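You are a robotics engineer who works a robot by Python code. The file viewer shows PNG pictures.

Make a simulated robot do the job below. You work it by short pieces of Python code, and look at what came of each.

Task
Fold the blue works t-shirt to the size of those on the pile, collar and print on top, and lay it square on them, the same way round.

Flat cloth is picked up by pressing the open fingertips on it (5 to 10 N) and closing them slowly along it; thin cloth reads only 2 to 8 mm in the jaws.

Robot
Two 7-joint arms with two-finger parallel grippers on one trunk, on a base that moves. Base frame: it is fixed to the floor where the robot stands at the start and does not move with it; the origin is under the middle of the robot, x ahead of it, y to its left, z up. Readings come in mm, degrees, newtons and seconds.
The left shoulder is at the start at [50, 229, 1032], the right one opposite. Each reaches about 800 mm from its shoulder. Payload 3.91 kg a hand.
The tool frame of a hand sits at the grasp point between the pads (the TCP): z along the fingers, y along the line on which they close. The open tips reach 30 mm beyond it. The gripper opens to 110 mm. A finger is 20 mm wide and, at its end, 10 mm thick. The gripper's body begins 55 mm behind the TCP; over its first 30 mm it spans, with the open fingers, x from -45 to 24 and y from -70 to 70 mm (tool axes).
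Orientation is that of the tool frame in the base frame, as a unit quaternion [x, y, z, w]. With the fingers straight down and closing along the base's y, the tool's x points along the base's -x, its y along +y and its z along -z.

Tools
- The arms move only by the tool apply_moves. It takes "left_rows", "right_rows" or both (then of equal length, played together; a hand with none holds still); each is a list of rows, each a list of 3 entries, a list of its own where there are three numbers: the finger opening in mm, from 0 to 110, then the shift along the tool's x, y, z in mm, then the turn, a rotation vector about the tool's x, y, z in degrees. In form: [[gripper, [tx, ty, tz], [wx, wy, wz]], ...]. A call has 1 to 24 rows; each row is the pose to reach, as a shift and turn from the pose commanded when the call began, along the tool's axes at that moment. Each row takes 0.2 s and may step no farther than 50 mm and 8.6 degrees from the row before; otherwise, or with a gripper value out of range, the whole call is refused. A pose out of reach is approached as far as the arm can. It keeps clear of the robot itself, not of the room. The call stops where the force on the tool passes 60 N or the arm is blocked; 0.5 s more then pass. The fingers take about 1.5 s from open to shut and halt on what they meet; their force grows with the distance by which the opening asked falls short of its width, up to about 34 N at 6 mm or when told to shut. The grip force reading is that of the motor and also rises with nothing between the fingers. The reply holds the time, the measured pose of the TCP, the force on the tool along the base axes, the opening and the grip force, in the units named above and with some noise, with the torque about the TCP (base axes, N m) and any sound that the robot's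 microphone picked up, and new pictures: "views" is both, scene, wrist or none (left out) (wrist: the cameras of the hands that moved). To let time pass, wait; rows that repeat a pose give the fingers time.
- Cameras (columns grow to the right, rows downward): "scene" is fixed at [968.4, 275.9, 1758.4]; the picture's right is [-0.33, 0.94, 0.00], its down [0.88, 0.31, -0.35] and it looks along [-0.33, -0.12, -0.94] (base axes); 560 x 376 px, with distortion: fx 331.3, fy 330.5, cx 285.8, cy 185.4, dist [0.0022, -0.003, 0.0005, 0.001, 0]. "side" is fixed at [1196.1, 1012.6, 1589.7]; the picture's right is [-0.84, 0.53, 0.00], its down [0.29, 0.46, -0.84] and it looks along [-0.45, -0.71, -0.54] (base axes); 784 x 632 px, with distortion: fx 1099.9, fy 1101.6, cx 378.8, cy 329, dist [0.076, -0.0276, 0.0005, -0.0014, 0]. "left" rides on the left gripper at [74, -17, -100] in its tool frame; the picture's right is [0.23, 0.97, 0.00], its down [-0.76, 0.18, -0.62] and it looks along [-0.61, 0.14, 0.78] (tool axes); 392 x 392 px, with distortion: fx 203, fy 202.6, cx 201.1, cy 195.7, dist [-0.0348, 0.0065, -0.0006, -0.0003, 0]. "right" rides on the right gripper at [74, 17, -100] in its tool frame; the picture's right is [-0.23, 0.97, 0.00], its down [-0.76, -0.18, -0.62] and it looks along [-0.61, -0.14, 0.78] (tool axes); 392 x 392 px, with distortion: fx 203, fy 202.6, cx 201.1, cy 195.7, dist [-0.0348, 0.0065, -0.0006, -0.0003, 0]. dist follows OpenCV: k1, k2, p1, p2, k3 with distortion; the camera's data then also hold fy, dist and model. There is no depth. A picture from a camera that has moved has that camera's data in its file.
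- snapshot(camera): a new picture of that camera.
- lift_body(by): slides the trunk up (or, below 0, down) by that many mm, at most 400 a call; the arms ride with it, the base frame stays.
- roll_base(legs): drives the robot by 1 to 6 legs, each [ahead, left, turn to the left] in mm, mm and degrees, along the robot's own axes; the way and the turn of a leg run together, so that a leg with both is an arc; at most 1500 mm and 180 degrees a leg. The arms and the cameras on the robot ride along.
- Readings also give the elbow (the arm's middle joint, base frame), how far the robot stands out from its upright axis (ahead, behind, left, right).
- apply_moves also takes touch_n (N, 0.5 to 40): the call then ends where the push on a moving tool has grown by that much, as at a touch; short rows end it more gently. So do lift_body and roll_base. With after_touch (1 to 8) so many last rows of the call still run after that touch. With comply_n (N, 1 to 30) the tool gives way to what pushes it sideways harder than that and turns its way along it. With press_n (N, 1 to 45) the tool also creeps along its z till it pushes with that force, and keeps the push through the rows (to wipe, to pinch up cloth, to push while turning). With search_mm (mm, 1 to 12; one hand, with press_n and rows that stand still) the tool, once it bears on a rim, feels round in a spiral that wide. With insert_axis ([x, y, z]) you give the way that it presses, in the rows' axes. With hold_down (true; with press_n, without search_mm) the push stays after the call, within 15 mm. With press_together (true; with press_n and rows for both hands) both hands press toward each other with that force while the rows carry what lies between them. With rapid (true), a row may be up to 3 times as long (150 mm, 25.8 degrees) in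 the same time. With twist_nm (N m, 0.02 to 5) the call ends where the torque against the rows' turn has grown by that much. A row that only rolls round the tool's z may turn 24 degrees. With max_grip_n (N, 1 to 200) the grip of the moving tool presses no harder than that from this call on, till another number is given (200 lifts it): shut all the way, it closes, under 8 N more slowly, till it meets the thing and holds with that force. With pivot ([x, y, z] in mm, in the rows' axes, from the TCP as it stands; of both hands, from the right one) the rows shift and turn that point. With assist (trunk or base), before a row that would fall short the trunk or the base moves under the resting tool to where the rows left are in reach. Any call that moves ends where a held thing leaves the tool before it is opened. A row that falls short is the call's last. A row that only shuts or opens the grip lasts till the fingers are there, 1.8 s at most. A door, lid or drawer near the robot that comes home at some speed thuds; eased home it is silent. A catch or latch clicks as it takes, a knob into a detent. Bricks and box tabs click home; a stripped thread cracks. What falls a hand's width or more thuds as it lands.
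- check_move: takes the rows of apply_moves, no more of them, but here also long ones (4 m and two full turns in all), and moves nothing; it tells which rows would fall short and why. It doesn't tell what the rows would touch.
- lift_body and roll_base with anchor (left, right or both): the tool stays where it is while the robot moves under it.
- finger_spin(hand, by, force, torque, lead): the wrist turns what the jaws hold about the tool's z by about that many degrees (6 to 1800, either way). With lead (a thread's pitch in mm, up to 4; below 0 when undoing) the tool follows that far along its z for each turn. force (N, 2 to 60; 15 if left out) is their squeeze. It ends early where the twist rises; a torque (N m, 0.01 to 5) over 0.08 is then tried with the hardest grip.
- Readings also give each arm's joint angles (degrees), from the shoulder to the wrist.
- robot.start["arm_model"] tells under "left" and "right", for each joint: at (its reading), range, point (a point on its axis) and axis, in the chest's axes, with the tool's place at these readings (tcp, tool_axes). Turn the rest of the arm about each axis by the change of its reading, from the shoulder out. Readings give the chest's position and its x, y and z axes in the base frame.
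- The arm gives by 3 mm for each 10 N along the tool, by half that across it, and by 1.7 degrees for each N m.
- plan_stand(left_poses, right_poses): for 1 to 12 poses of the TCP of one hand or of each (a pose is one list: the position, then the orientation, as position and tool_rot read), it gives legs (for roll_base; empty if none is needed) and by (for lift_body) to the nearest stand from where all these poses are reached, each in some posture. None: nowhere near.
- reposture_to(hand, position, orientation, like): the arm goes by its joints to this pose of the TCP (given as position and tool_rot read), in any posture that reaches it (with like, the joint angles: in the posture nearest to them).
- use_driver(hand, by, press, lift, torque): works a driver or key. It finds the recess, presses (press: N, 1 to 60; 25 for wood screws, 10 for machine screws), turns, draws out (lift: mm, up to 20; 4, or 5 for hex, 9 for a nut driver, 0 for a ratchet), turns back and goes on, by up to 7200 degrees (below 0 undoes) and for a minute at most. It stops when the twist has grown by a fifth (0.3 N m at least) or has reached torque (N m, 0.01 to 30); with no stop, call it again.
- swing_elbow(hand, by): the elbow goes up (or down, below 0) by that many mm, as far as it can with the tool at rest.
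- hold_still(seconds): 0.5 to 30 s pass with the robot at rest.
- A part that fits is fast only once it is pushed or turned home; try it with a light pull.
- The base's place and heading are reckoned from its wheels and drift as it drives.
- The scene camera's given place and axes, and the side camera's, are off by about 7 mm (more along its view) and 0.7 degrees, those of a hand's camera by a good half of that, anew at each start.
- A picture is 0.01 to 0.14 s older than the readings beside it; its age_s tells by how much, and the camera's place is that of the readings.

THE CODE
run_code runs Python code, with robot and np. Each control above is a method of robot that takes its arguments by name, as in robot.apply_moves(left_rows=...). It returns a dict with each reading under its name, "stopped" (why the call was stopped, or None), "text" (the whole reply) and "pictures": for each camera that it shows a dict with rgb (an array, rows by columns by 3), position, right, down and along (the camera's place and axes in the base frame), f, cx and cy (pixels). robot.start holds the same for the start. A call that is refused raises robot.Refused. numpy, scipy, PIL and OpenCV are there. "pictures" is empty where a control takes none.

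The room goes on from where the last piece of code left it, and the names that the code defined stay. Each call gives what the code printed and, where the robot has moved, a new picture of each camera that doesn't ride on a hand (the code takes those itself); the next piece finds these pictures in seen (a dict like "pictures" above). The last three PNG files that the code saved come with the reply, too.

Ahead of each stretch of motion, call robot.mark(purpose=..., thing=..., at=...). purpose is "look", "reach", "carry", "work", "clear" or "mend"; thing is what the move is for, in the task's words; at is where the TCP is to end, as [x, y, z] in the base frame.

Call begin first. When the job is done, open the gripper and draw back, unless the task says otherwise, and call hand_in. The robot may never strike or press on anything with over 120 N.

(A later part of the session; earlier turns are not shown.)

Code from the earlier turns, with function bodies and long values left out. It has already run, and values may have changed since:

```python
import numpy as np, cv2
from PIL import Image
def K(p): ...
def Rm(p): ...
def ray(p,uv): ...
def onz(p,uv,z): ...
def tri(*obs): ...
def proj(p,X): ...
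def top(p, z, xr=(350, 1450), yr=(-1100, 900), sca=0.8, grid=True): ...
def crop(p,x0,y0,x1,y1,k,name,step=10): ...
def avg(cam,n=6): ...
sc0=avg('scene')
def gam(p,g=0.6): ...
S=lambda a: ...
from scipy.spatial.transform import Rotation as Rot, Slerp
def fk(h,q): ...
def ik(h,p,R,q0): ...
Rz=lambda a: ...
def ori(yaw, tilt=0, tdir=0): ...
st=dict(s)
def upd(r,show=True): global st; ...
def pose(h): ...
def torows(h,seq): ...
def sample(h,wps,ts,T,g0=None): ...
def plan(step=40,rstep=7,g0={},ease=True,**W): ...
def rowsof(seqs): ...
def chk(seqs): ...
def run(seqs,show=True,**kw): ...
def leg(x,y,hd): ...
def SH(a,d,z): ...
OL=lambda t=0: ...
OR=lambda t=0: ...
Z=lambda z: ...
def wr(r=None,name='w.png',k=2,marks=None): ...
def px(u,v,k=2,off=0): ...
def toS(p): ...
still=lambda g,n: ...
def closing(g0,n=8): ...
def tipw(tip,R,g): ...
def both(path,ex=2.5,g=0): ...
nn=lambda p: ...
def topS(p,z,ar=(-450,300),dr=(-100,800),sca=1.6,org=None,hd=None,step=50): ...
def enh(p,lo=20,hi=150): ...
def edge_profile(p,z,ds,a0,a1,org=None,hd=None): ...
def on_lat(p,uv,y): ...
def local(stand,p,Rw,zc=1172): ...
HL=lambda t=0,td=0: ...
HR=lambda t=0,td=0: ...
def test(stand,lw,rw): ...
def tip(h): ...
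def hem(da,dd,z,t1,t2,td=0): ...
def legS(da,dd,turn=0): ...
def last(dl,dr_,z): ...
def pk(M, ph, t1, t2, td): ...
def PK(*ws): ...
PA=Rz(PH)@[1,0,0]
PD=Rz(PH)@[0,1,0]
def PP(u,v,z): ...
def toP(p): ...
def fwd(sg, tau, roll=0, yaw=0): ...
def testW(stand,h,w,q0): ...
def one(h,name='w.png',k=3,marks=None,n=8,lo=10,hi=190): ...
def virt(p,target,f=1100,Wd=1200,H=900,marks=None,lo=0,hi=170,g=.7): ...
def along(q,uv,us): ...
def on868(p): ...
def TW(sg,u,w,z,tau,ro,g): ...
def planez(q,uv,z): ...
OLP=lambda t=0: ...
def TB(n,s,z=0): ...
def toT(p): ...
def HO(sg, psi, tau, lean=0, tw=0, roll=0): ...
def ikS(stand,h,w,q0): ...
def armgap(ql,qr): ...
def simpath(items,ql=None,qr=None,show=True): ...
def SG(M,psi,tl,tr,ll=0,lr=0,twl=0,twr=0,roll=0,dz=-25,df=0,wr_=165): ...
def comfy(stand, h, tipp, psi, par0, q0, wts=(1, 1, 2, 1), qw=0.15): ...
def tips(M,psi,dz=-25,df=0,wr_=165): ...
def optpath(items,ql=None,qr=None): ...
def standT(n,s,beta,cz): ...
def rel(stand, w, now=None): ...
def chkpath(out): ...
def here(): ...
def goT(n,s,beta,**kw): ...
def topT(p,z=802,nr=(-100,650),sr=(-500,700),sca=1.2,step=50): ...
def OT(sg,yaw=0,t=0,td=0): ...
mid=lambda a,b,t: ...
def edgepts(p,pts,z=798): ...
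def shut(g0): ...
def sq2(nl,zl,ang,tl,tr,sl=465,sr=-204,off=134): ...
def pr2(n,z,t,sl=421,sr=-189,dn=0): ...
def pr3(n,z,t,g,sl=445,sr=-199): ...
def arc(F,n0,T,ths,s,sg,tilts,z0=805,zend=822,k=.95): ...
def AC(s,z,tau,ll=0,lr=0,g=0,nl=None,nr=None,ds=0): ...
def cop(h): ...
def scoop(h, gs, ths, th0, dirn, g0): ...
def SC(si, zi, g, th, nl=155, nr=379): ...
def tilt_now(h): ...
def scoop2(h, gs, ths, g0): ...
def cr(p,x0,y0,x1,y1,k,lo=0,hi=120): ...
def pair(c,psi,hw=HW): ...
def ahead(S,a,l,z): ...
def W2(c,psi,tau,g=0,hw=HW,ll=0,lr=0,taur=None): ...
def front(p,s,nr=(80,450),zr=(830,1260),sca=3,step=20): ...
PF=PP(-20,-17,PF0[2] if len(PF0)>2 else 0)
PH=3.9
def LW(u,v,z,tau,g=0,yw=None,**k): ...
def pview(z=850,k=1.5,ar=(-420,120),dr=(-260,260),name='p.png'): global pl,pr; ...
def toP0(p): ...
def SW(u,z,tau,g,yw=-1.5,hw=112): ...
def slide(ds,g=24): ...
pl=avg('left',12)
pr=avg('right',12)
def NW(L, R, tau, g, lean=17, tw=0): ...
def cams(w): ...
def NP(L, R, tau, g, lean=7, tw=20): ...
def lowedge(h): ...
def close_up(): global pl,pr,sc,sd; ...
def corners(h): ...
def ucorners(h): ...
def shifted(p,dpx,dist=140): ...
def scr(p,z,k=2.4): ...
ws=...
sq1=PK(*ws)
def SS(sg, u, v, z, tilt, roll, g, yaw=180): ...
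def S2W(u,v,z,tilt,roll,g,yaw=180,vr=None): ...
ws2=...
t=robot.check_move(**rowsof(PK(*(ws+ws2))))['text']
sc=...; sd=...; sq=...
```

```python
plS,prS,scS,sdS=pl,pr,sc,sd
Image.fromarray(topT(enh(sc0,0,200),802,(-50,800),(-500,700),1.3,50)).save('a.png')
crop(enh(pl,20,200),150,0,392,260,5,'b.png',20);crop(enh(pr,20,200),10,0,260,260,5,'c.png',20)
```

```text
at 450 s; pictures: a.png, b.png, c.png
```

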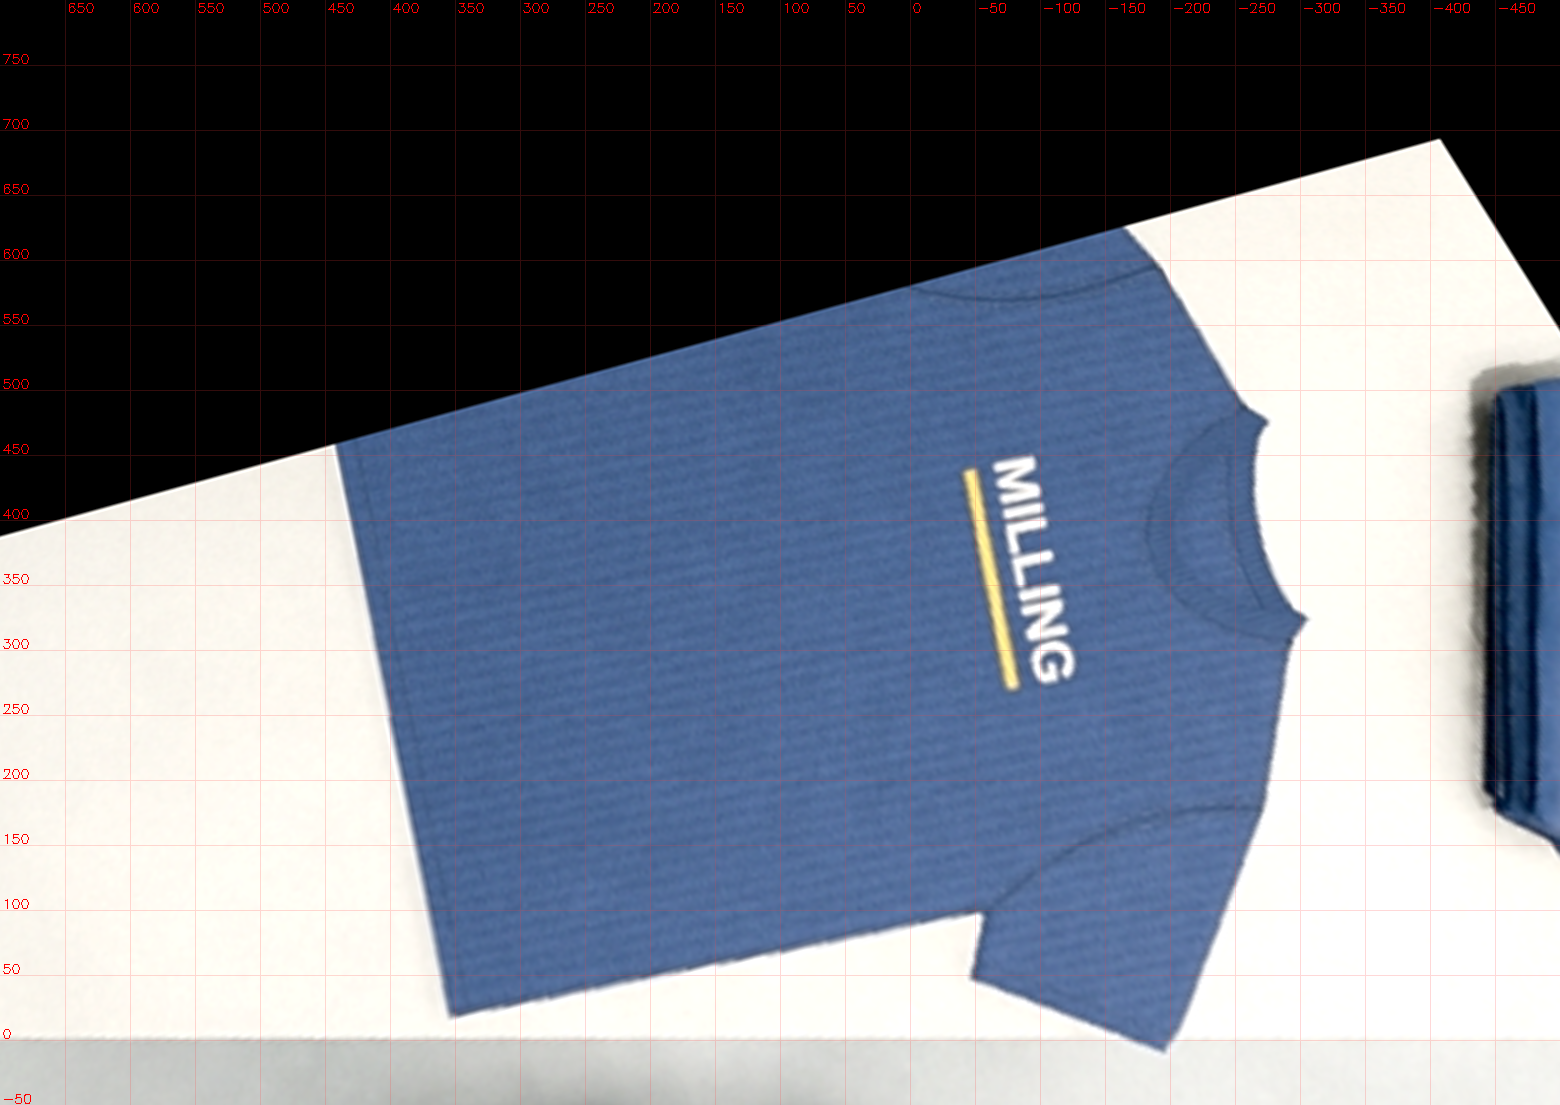

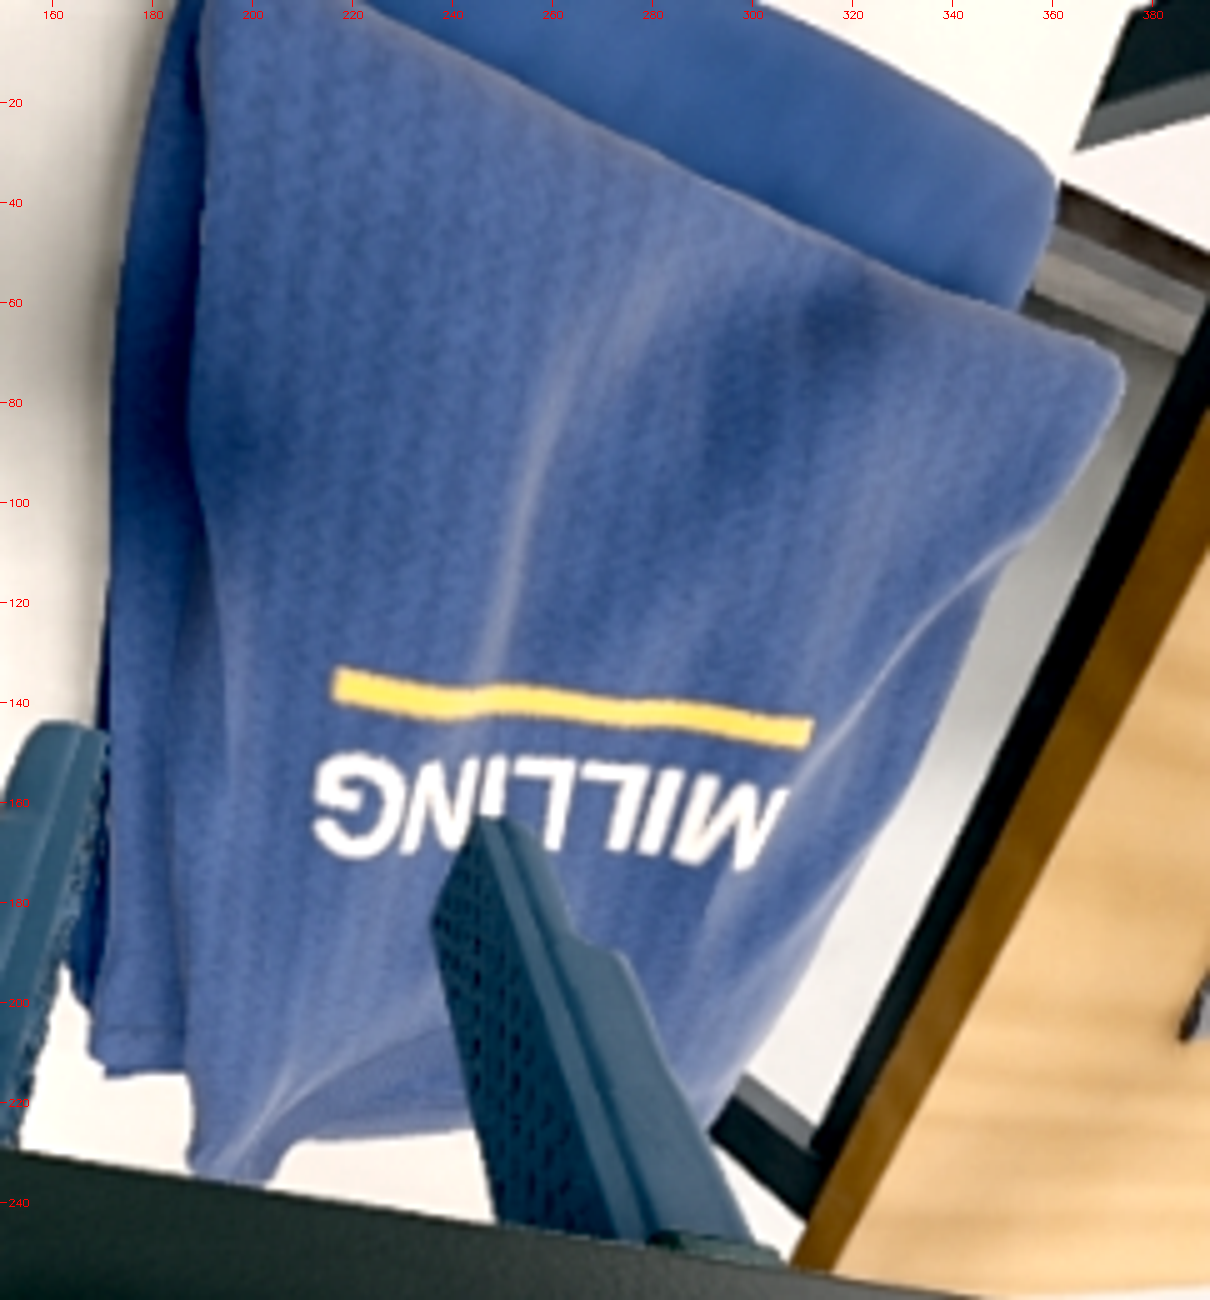

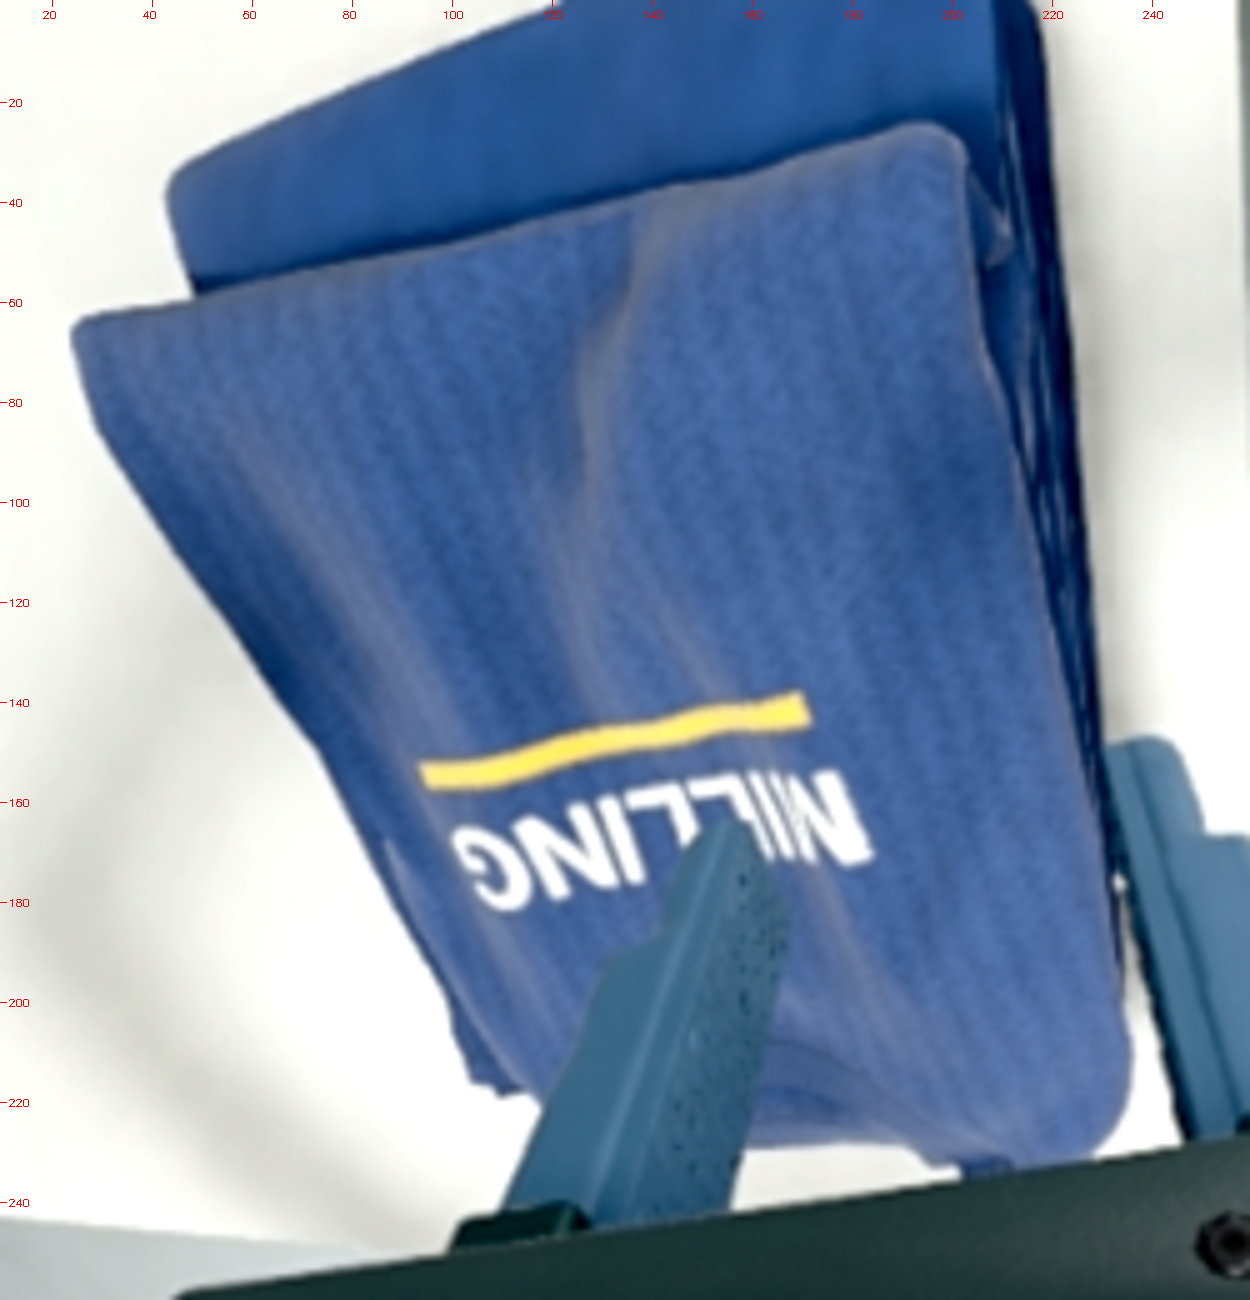

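```python
def SP(sg,u,v,z,tilt,roll,g):
    # (u,v,z): middle of the inner finger's pad edge
    R_=SS(sg,0,0,0,tilt,roll,g)[1];y=R_[:,1]*np.sign(R_[:,1]@PD)*sg
    return tipw(PP(u,v,z)+y*g/2,R_,g)
def inedge(h):
    sg=1 if h=='left' else -1;p,R_=pose(h);y=R_[:,1]*np.sign(R_[:,1]@PD)*sg;return toP(tip(h)-y*st[h+'_finger_gap']/2)
UL,UR=-96,-110
ws=[(SP(1,UL-25,118,965,15,10,50),SP(-1,UR-20,-108,965,15,10,50)),(SP(1,UL,115,910,16,9,50),SP(-1,UR,-102,915,16,9,50)),(SP(1,UL,115,876,16,9,50),SP(-1,UR,-102,877,16,9,50))]
sq=plan(step=30,rstep=6,**PK(*ws));chk(sq)
robot.mark(purpose='reach',thing='sides of the folded blue t-shirt',at=[float(x) for x in sq['right'][-1][0]])
r=run(sq,views='none')
r=upd(robot.apply_moves(left_rows=still(50,4),right_rows=still(50,4),press_n=3,views='none'))
print(inedge('left'),inedge('right'))
sc=avg('scene',8)
Image.fromarray(cr(sc,0,140,100,310,6,0,170)).save('q.png')
W_=wr()
```

```text
8 rows: every row is in reach
t 452.0 stopped None base [421.0, -572.2, 2.9] chest [421.2, -572.0, 1232.0]
  left [1038.0, -421.5, 901.1] F [0.4, -0.2, 0.8] gap 50.4 0.0 q [77.2, 20.5, -96.7, 59.7, -99.5, 56.6, 41.8]
  right [1044.0, -697.4, 902.0] F [0.0, 0.5, 0.0] gap 50.0 0.3 q [86.7, 24.6, -115.2, 64.4, -84.0, 46.9, 38.0]
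t 453.0 stopped None base [421.0, -572.2, 2.9] chest [421.0, -572.0, 1232.0]
  left [1039.2, -421.6, 898.4] F [0.1, -0.1, 1.1] gap 50.4 0.0 q [76.9, 20.1, -96.6, 58.9, -99.4, 56.3, 41.4]
  right [1045.3, -696.8, 897.7] F [-0.6, 0.2, 1.2] gap 50.0 0.0 q [86.1, 24.1, -115.0, 63.3, -83.8, 46.7, 37.4]
[-94.8 114.3 873.6] [-109.  -101.7  872.9]
at 453 s; pictures: scene, side, q.png, w.png
```

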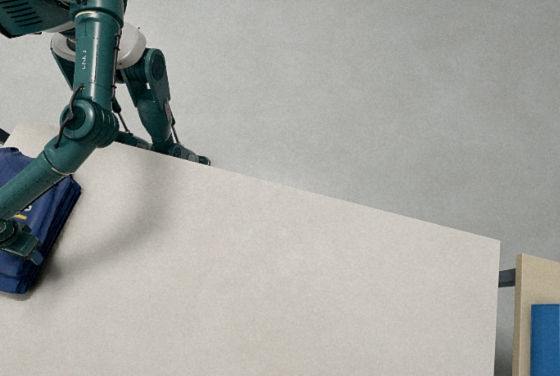

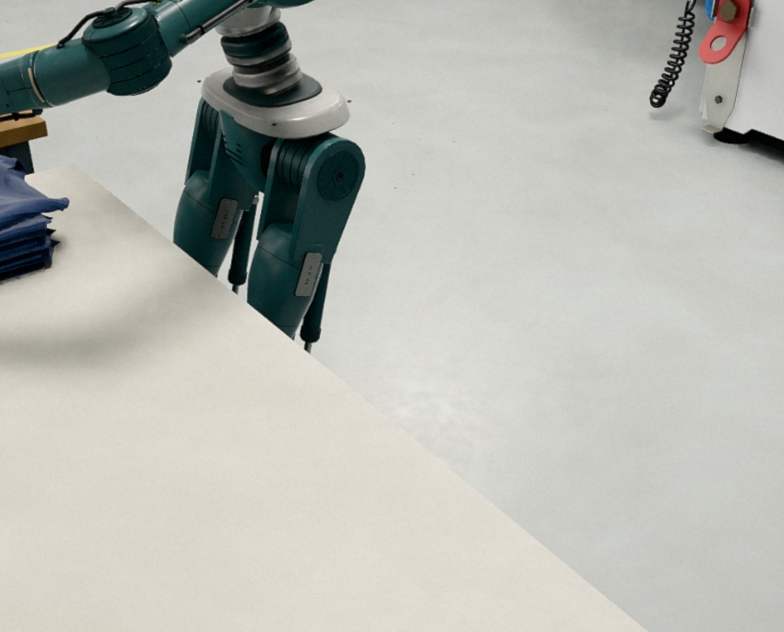

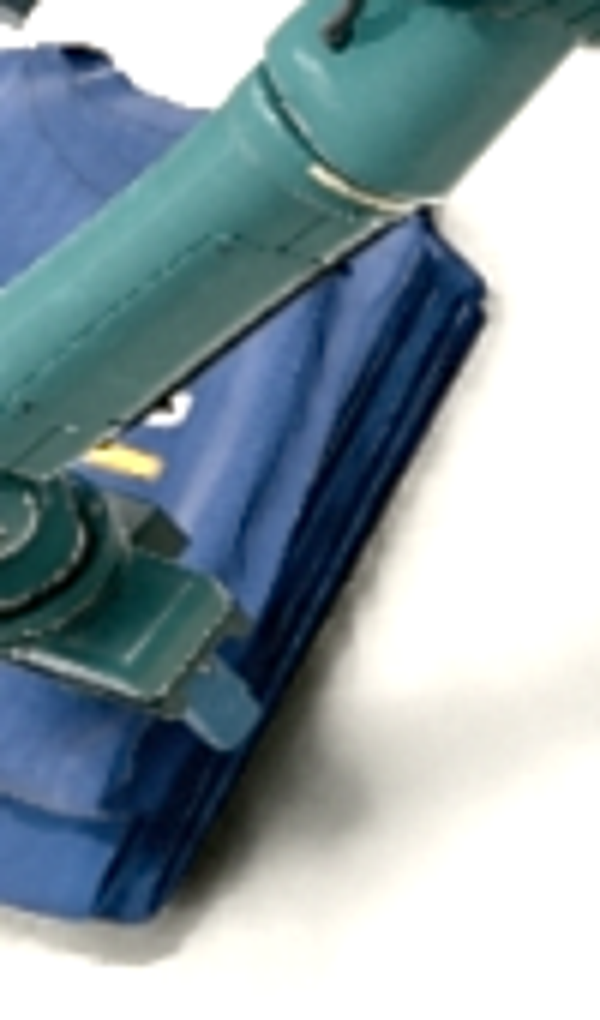

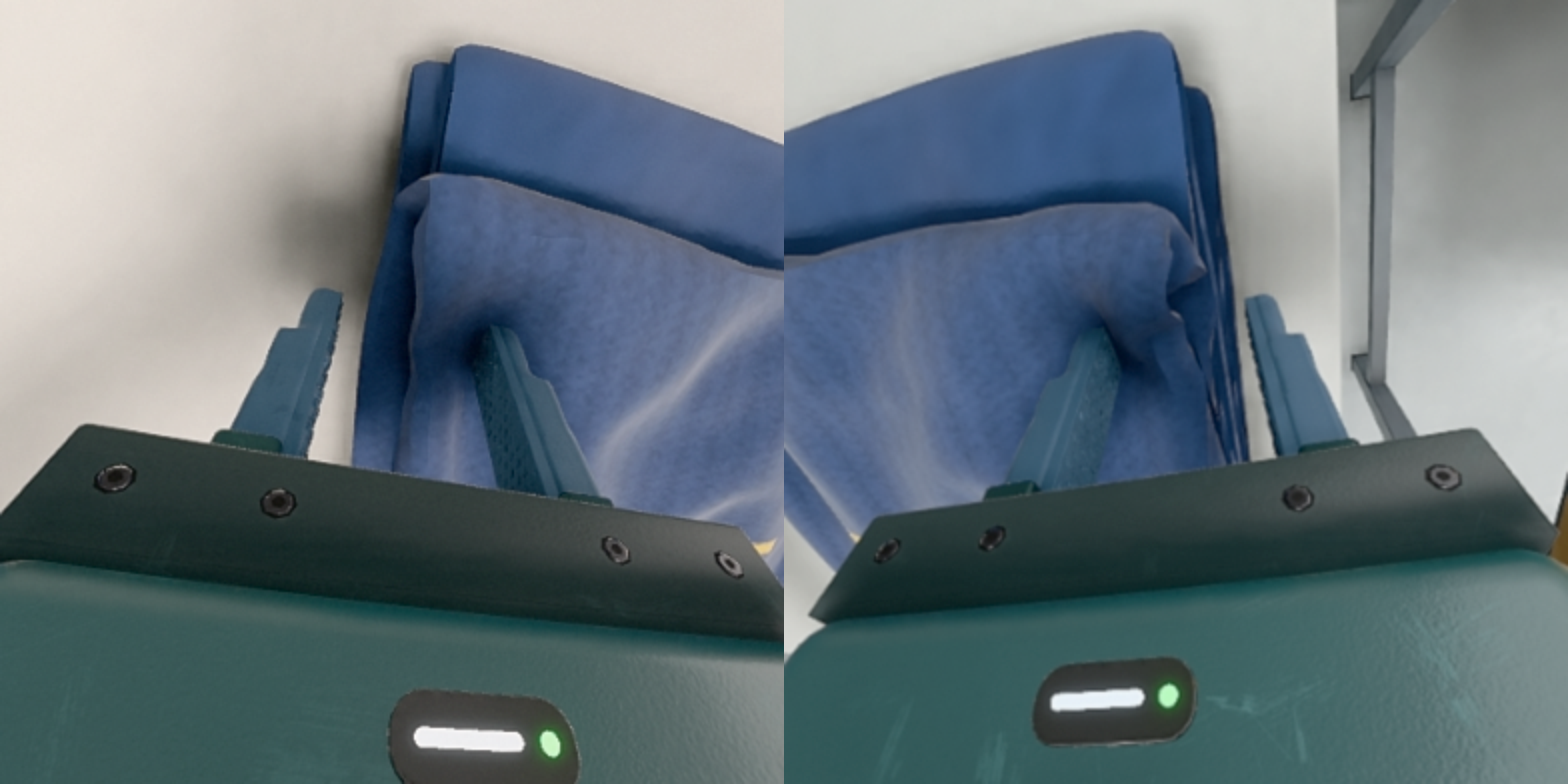

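```python
def G_(w,g): return (w[0],w[1],g)
ws=[]
for g,ro,dv,z,gc in((50,11.7,0,871,50),(43,13.4,1,870.5,43),(36,15.4,2.5,870.5,36),(29,18,4,870.5,29),(22,21,5,870.5,22),(15,23,6,870,15),(10,24,7,870,6),(10,24,7,870,0),(10,24,7,870,0),(10,24,7,870,0)):
    ws.append((G_(SP(1,-95,114+dv,z,16,ro,g),gc),G_(SP(-1,-109,-102-dv,z-1,16,ro,g),gc)))
sq=PK(*ws);chk(sq)
robot.mark(purpose='reach',thing='sides of the folded blue t-shirt',at=[float(x) for x in sq['right'][-1][0]])
r=run(sq,views='none')
print(inedge('left'),inedge('right'))
sc=avg('scene',8)
Image.fromarray(cr(sc,0,140,100,310,6,0,170)).save('q.png')
W_=wr()
pl=avg('left',8);pr=avg('right',8)
Image.fromarray(np.hstack([cr(pl,130,50,310,230,5,20,190),cr(pr,90,50,270,230,5,20,190)])).save('c.png')
```

```text
10 rows: every row is in reach
t 460.4 stopped None base [421.0, -572.2, 2.9] chest [420.0, -571.9, 1232.0]
  left [1038.5, -427.9, 896.4] F [0.0, 0.0, 3.5] gap 6.8 11.2 q [71.1, 24.4, -88.1, 58.2, -88.2, 49.7, 26.3]
  right [1045.4, -692.4, 896.8] F [-0.9, -0.8, 6.7] gap 7.4 14.2 q [78.7, 29.1, -103.6, 60.1, -71.0, 44.1, 17.8]
[-95.5 122.3 871.5] [-108.4 -111.1  871.9]
at 460 s; pictures: scene, side, q.png, w.png, c.png
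```

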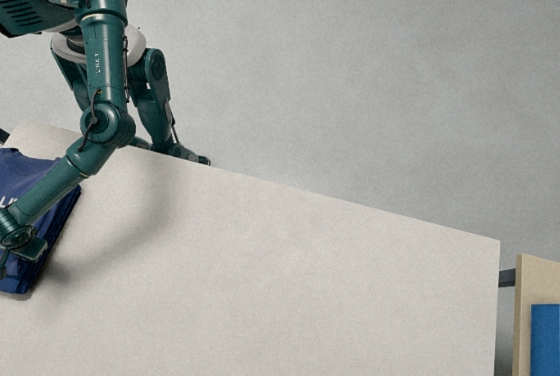

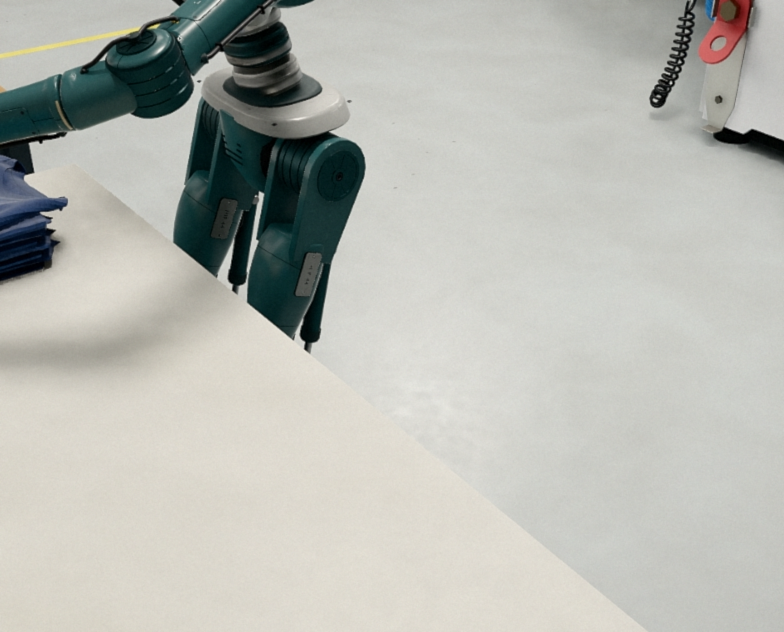

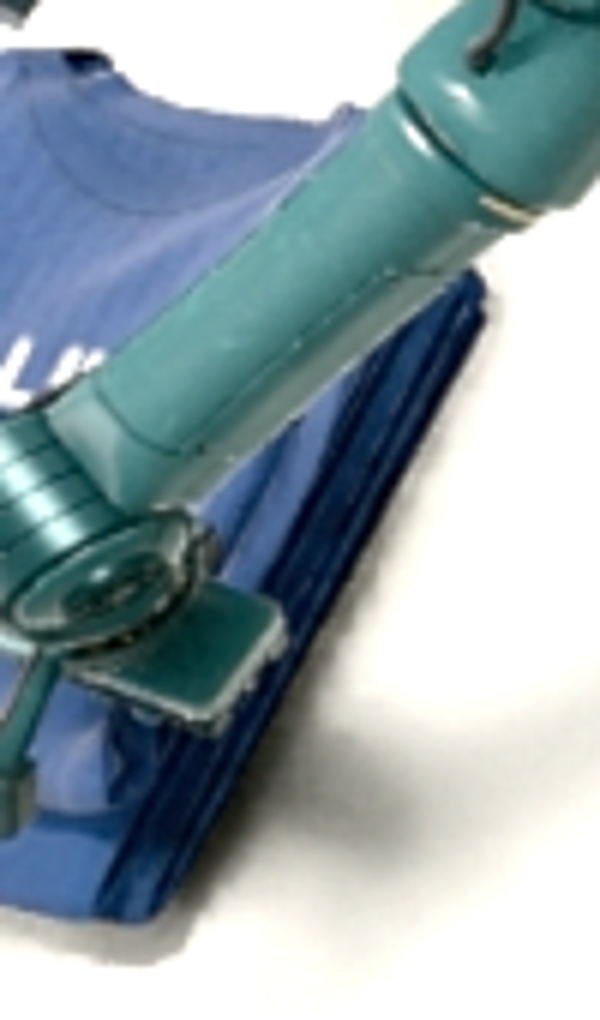

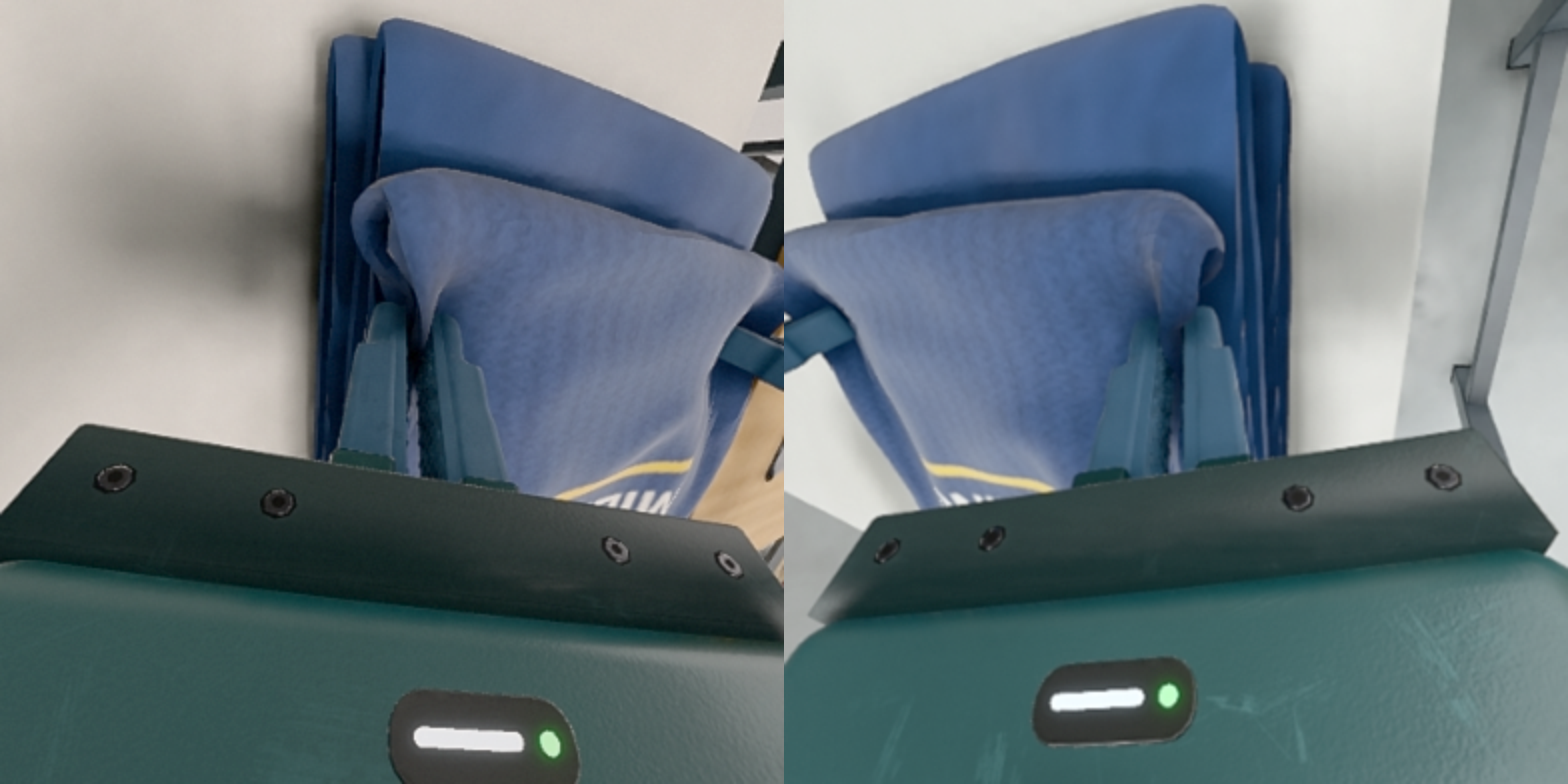

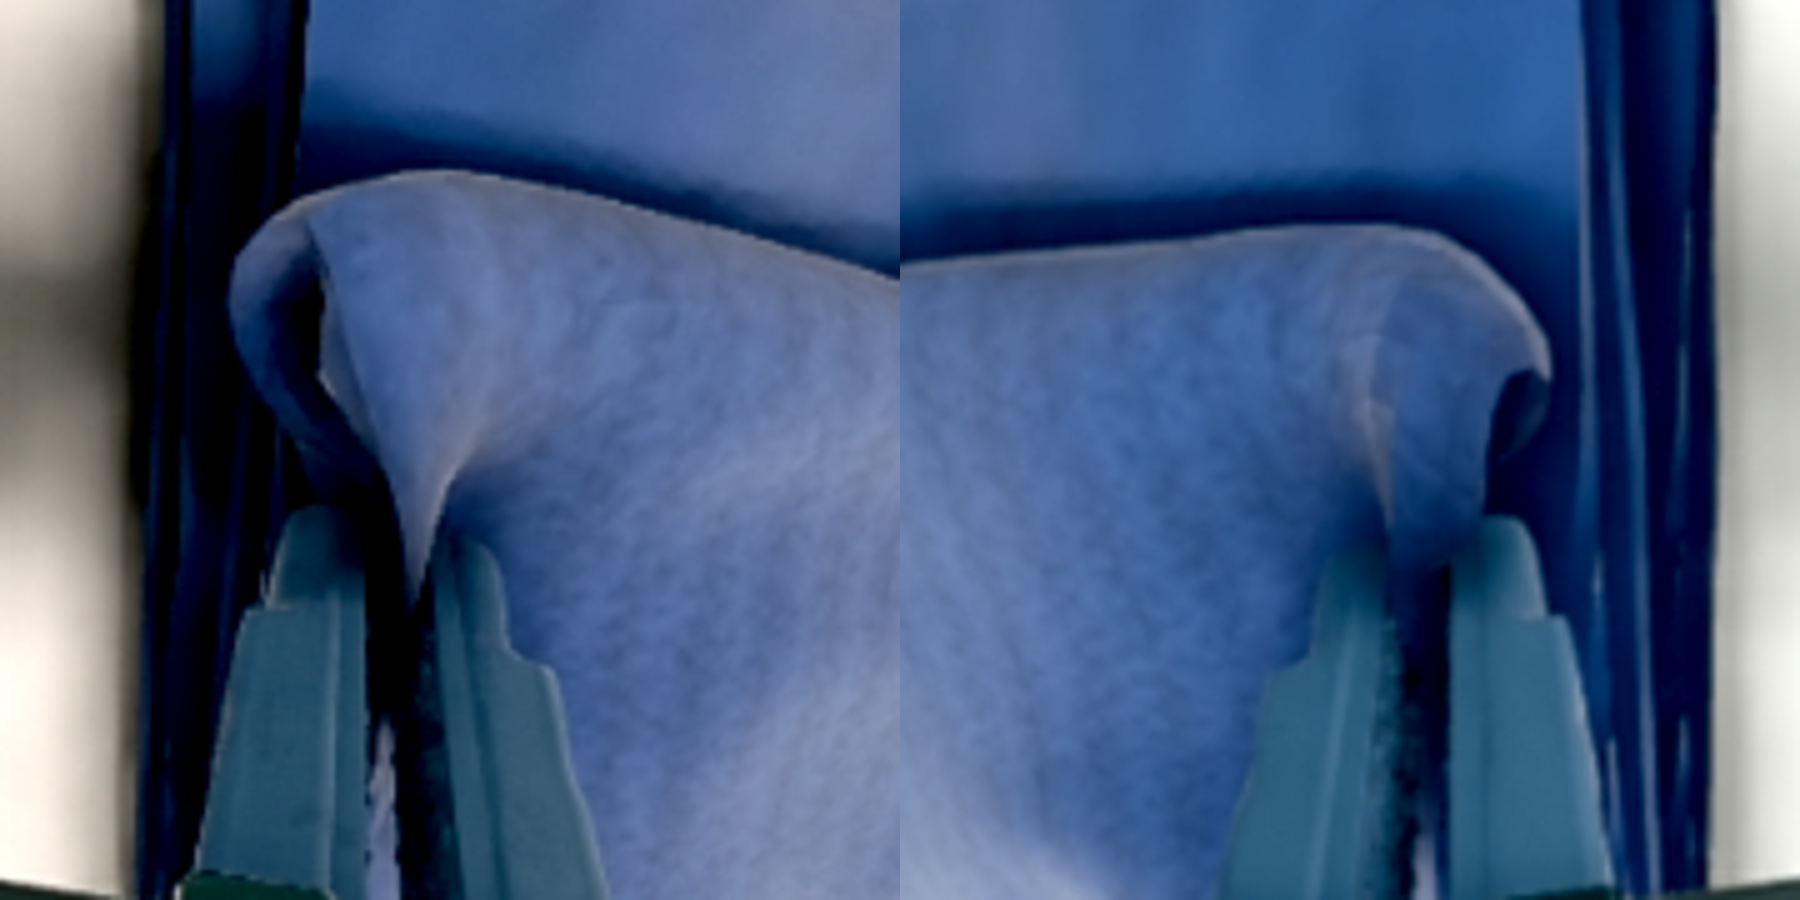

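```python
ws=[]
for f,z in((0,875),(.08,878),(.25,879),(.45,879),(.65,879),(.85,878),(1,877)):
    ws.append((G_(SP(1,-95+42*f,122-3*f,z,16+8*f,24,8),0),G_(SP(-1,-109+49*f,-110.5-9*f,z,16+8*f,24,8),0)))
sq=PK(*ws);chk(sq)
robot.mark(purpose='carry',thing='folded blue t-shirt',at=[float(x) for x in sq['right'][-1][0]])
r=run(sq,views='none')
print(inedge('left'),inedge('right'))
sc=avg('scene',8);sd=avg('side',8)
Image.fromarray(np.hstack([scr(sc,880),cv2.resize(cr(sd,0,130,90,270,8,0,150),(710,1104))])).save('q.png')
W_=wr()
pview(865,2.4,(-200,60),(-180,180))
```

```text
7 rows: every row is in reach
t 462.7 stopped None base [421.0, -572.2, 2.9] chest [420.3, -571.8, 1232.0]
  left [1077.8, -428.0, 898.9] F [-0.8, -0.2, 1.3] gap 6.7 11.2 q [70.6, 19.8, -86.4, 49.1, -89.0, 44.3, 19.2]
  right [1090.2, -696.1, 898.2] F [-2.6, 1.1, 4.2] gap 6.7 11.6 q [75.7, 24.7, -99.0, 48.8, -69.6, 40.9, 6.6]
[-53.2 119.2 875.1] [ -60.9 -118.2  874.5]
at 463 s; pictures: scene, side, q.png, w.png, p.png
```

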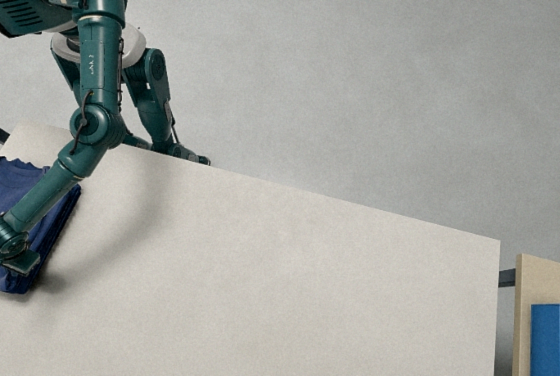

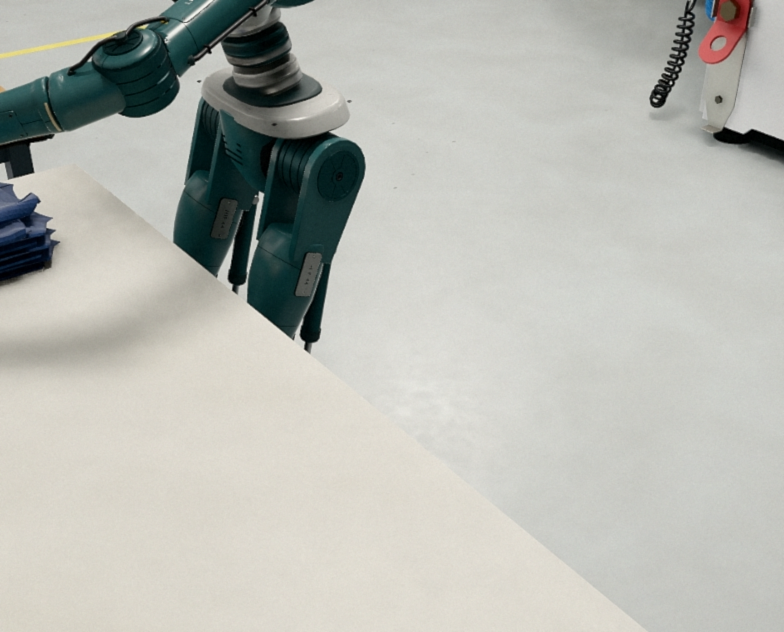

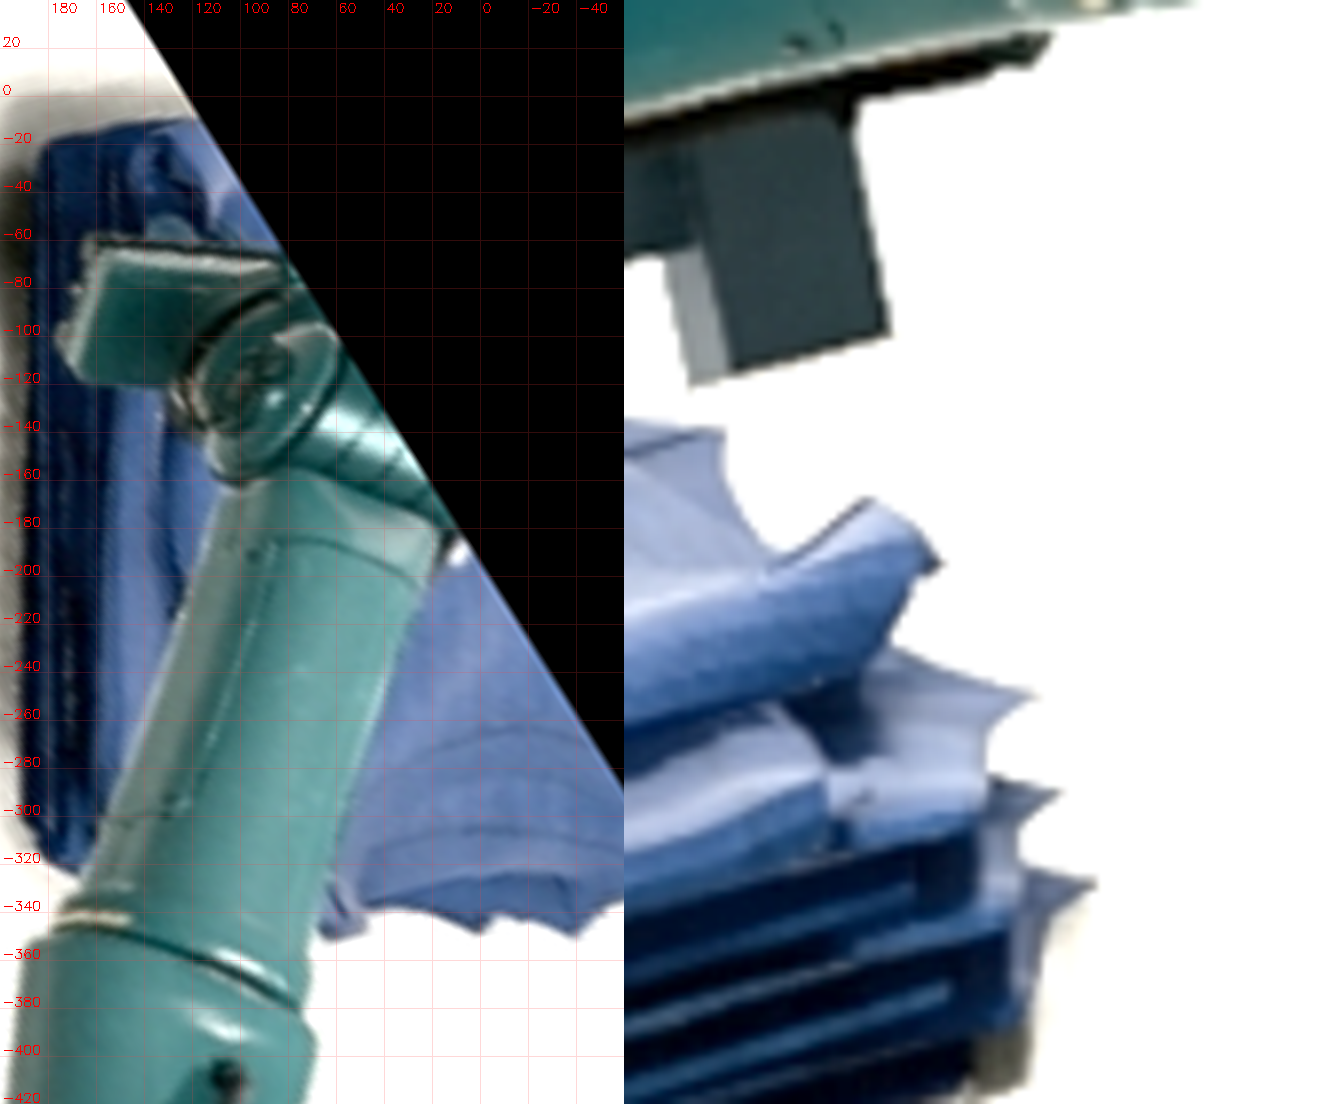

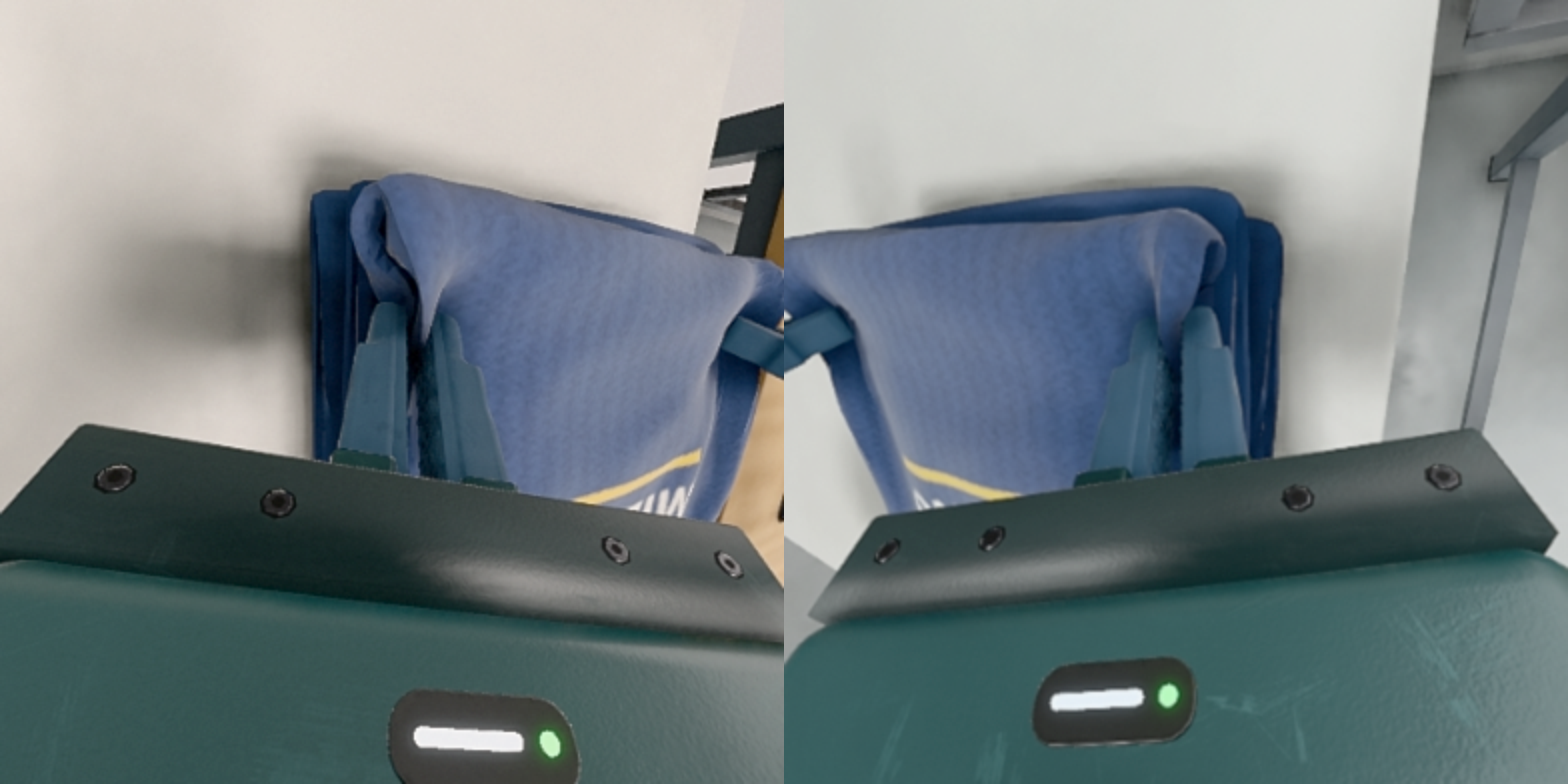

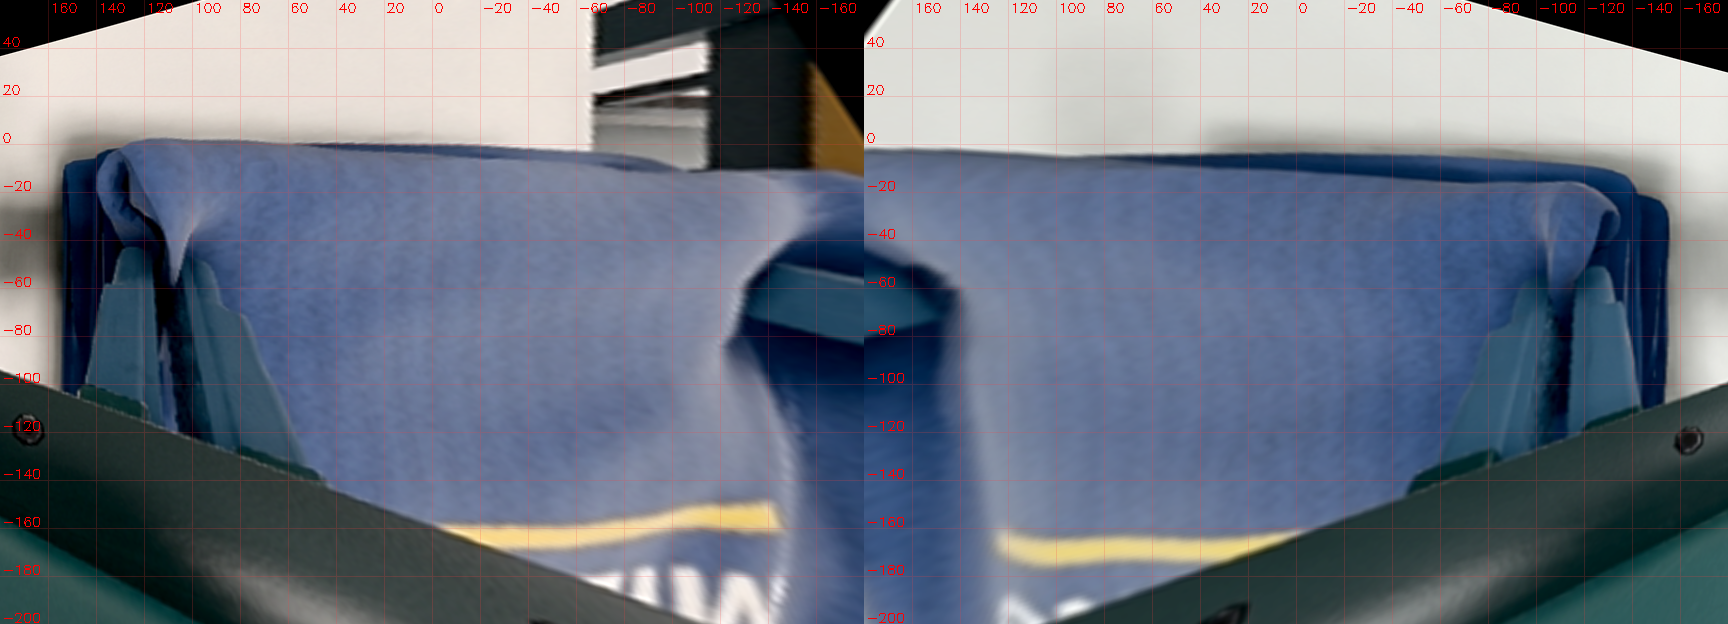

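```python
ws=[]
for dv,z,g,ro in((0,880,18,24),(1,883,26,23),(5,884,30,22),(13,884,30,21),(22,884,30,20),(31,886,32,19),(38,895,34,18),(42,915,38,17)):
    ws.append((SP(1,-53,119+dv,z,24,ro,g),SP(-1,-60,-119-dv,z+1,24,ro,g)))
sq1=PK(*ws)
ws2=[S2W(-110,170,985,18,14,60),S2W(-240,150,1060,10,12,70)]
t=robot.check_move(**rowsof(PK(*(ws+ws2))))['text'];print(t)
robot.mark(purpose='clear',thing='folded blue t-shirt',at=[float(x) for x in ws2[-1][1][0]])
r=run(sq1,views='none')
sq=plan(step=35,rstep=6,g0={'left':38,'right':38},**PK(*ws2));r=run(sq,views='none')
sc=avg('scene',8);sd=avg('side',8)
Image.fromarray(np.hstack([scr(sc,880),cv2.resize(cr(sd,0,130,90,270,8,0,150),(710,1104))])).save('q.png')
W_=wr()
pview(880,2.0,(-440,40),(-200,200))
```

```text
every row is in reach
t 465.4 stopped None base [421.0, -572.2, 2.9] chest [421.2, -571.9, 1231.8]
  left [1075.3, -375.1, 935.1] F [0.1, 0.1, 0.5] gap 38.0 0.1 q [76.3, 26.9, -89.9, 57.6, -94.9, 49.3, 27.8]
  right [1096.5, -750.4, 935.7] F [0.3, 0.3, -1.0] gap 38.2 0.0 q [82.8, 30.6, -103.9, 55.0, -75.6, 44.2, 15.0]
t 467.7 stopped None base [421.0, -572.2, 2.9] chest [421.1, -572.0, 1232.5]
  left [895.4, -419.2, 1090.0] F [0.7, -0.1, 0.5] gap 69.5 0.0 q [95.1, 42.3, -89.1, 104.4, -88.6, 78.0, 62.6]
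  right [918.4, -731.8, 1088.5] F [0.0, 0.1, -0.9] gap 68.9 0.0 q [110.8, 48.5, -109.9, 103.9, -78.2, 67.3, 50.0]
at 468 s; pictures: scene, side, q.png, w.png, p.png
```

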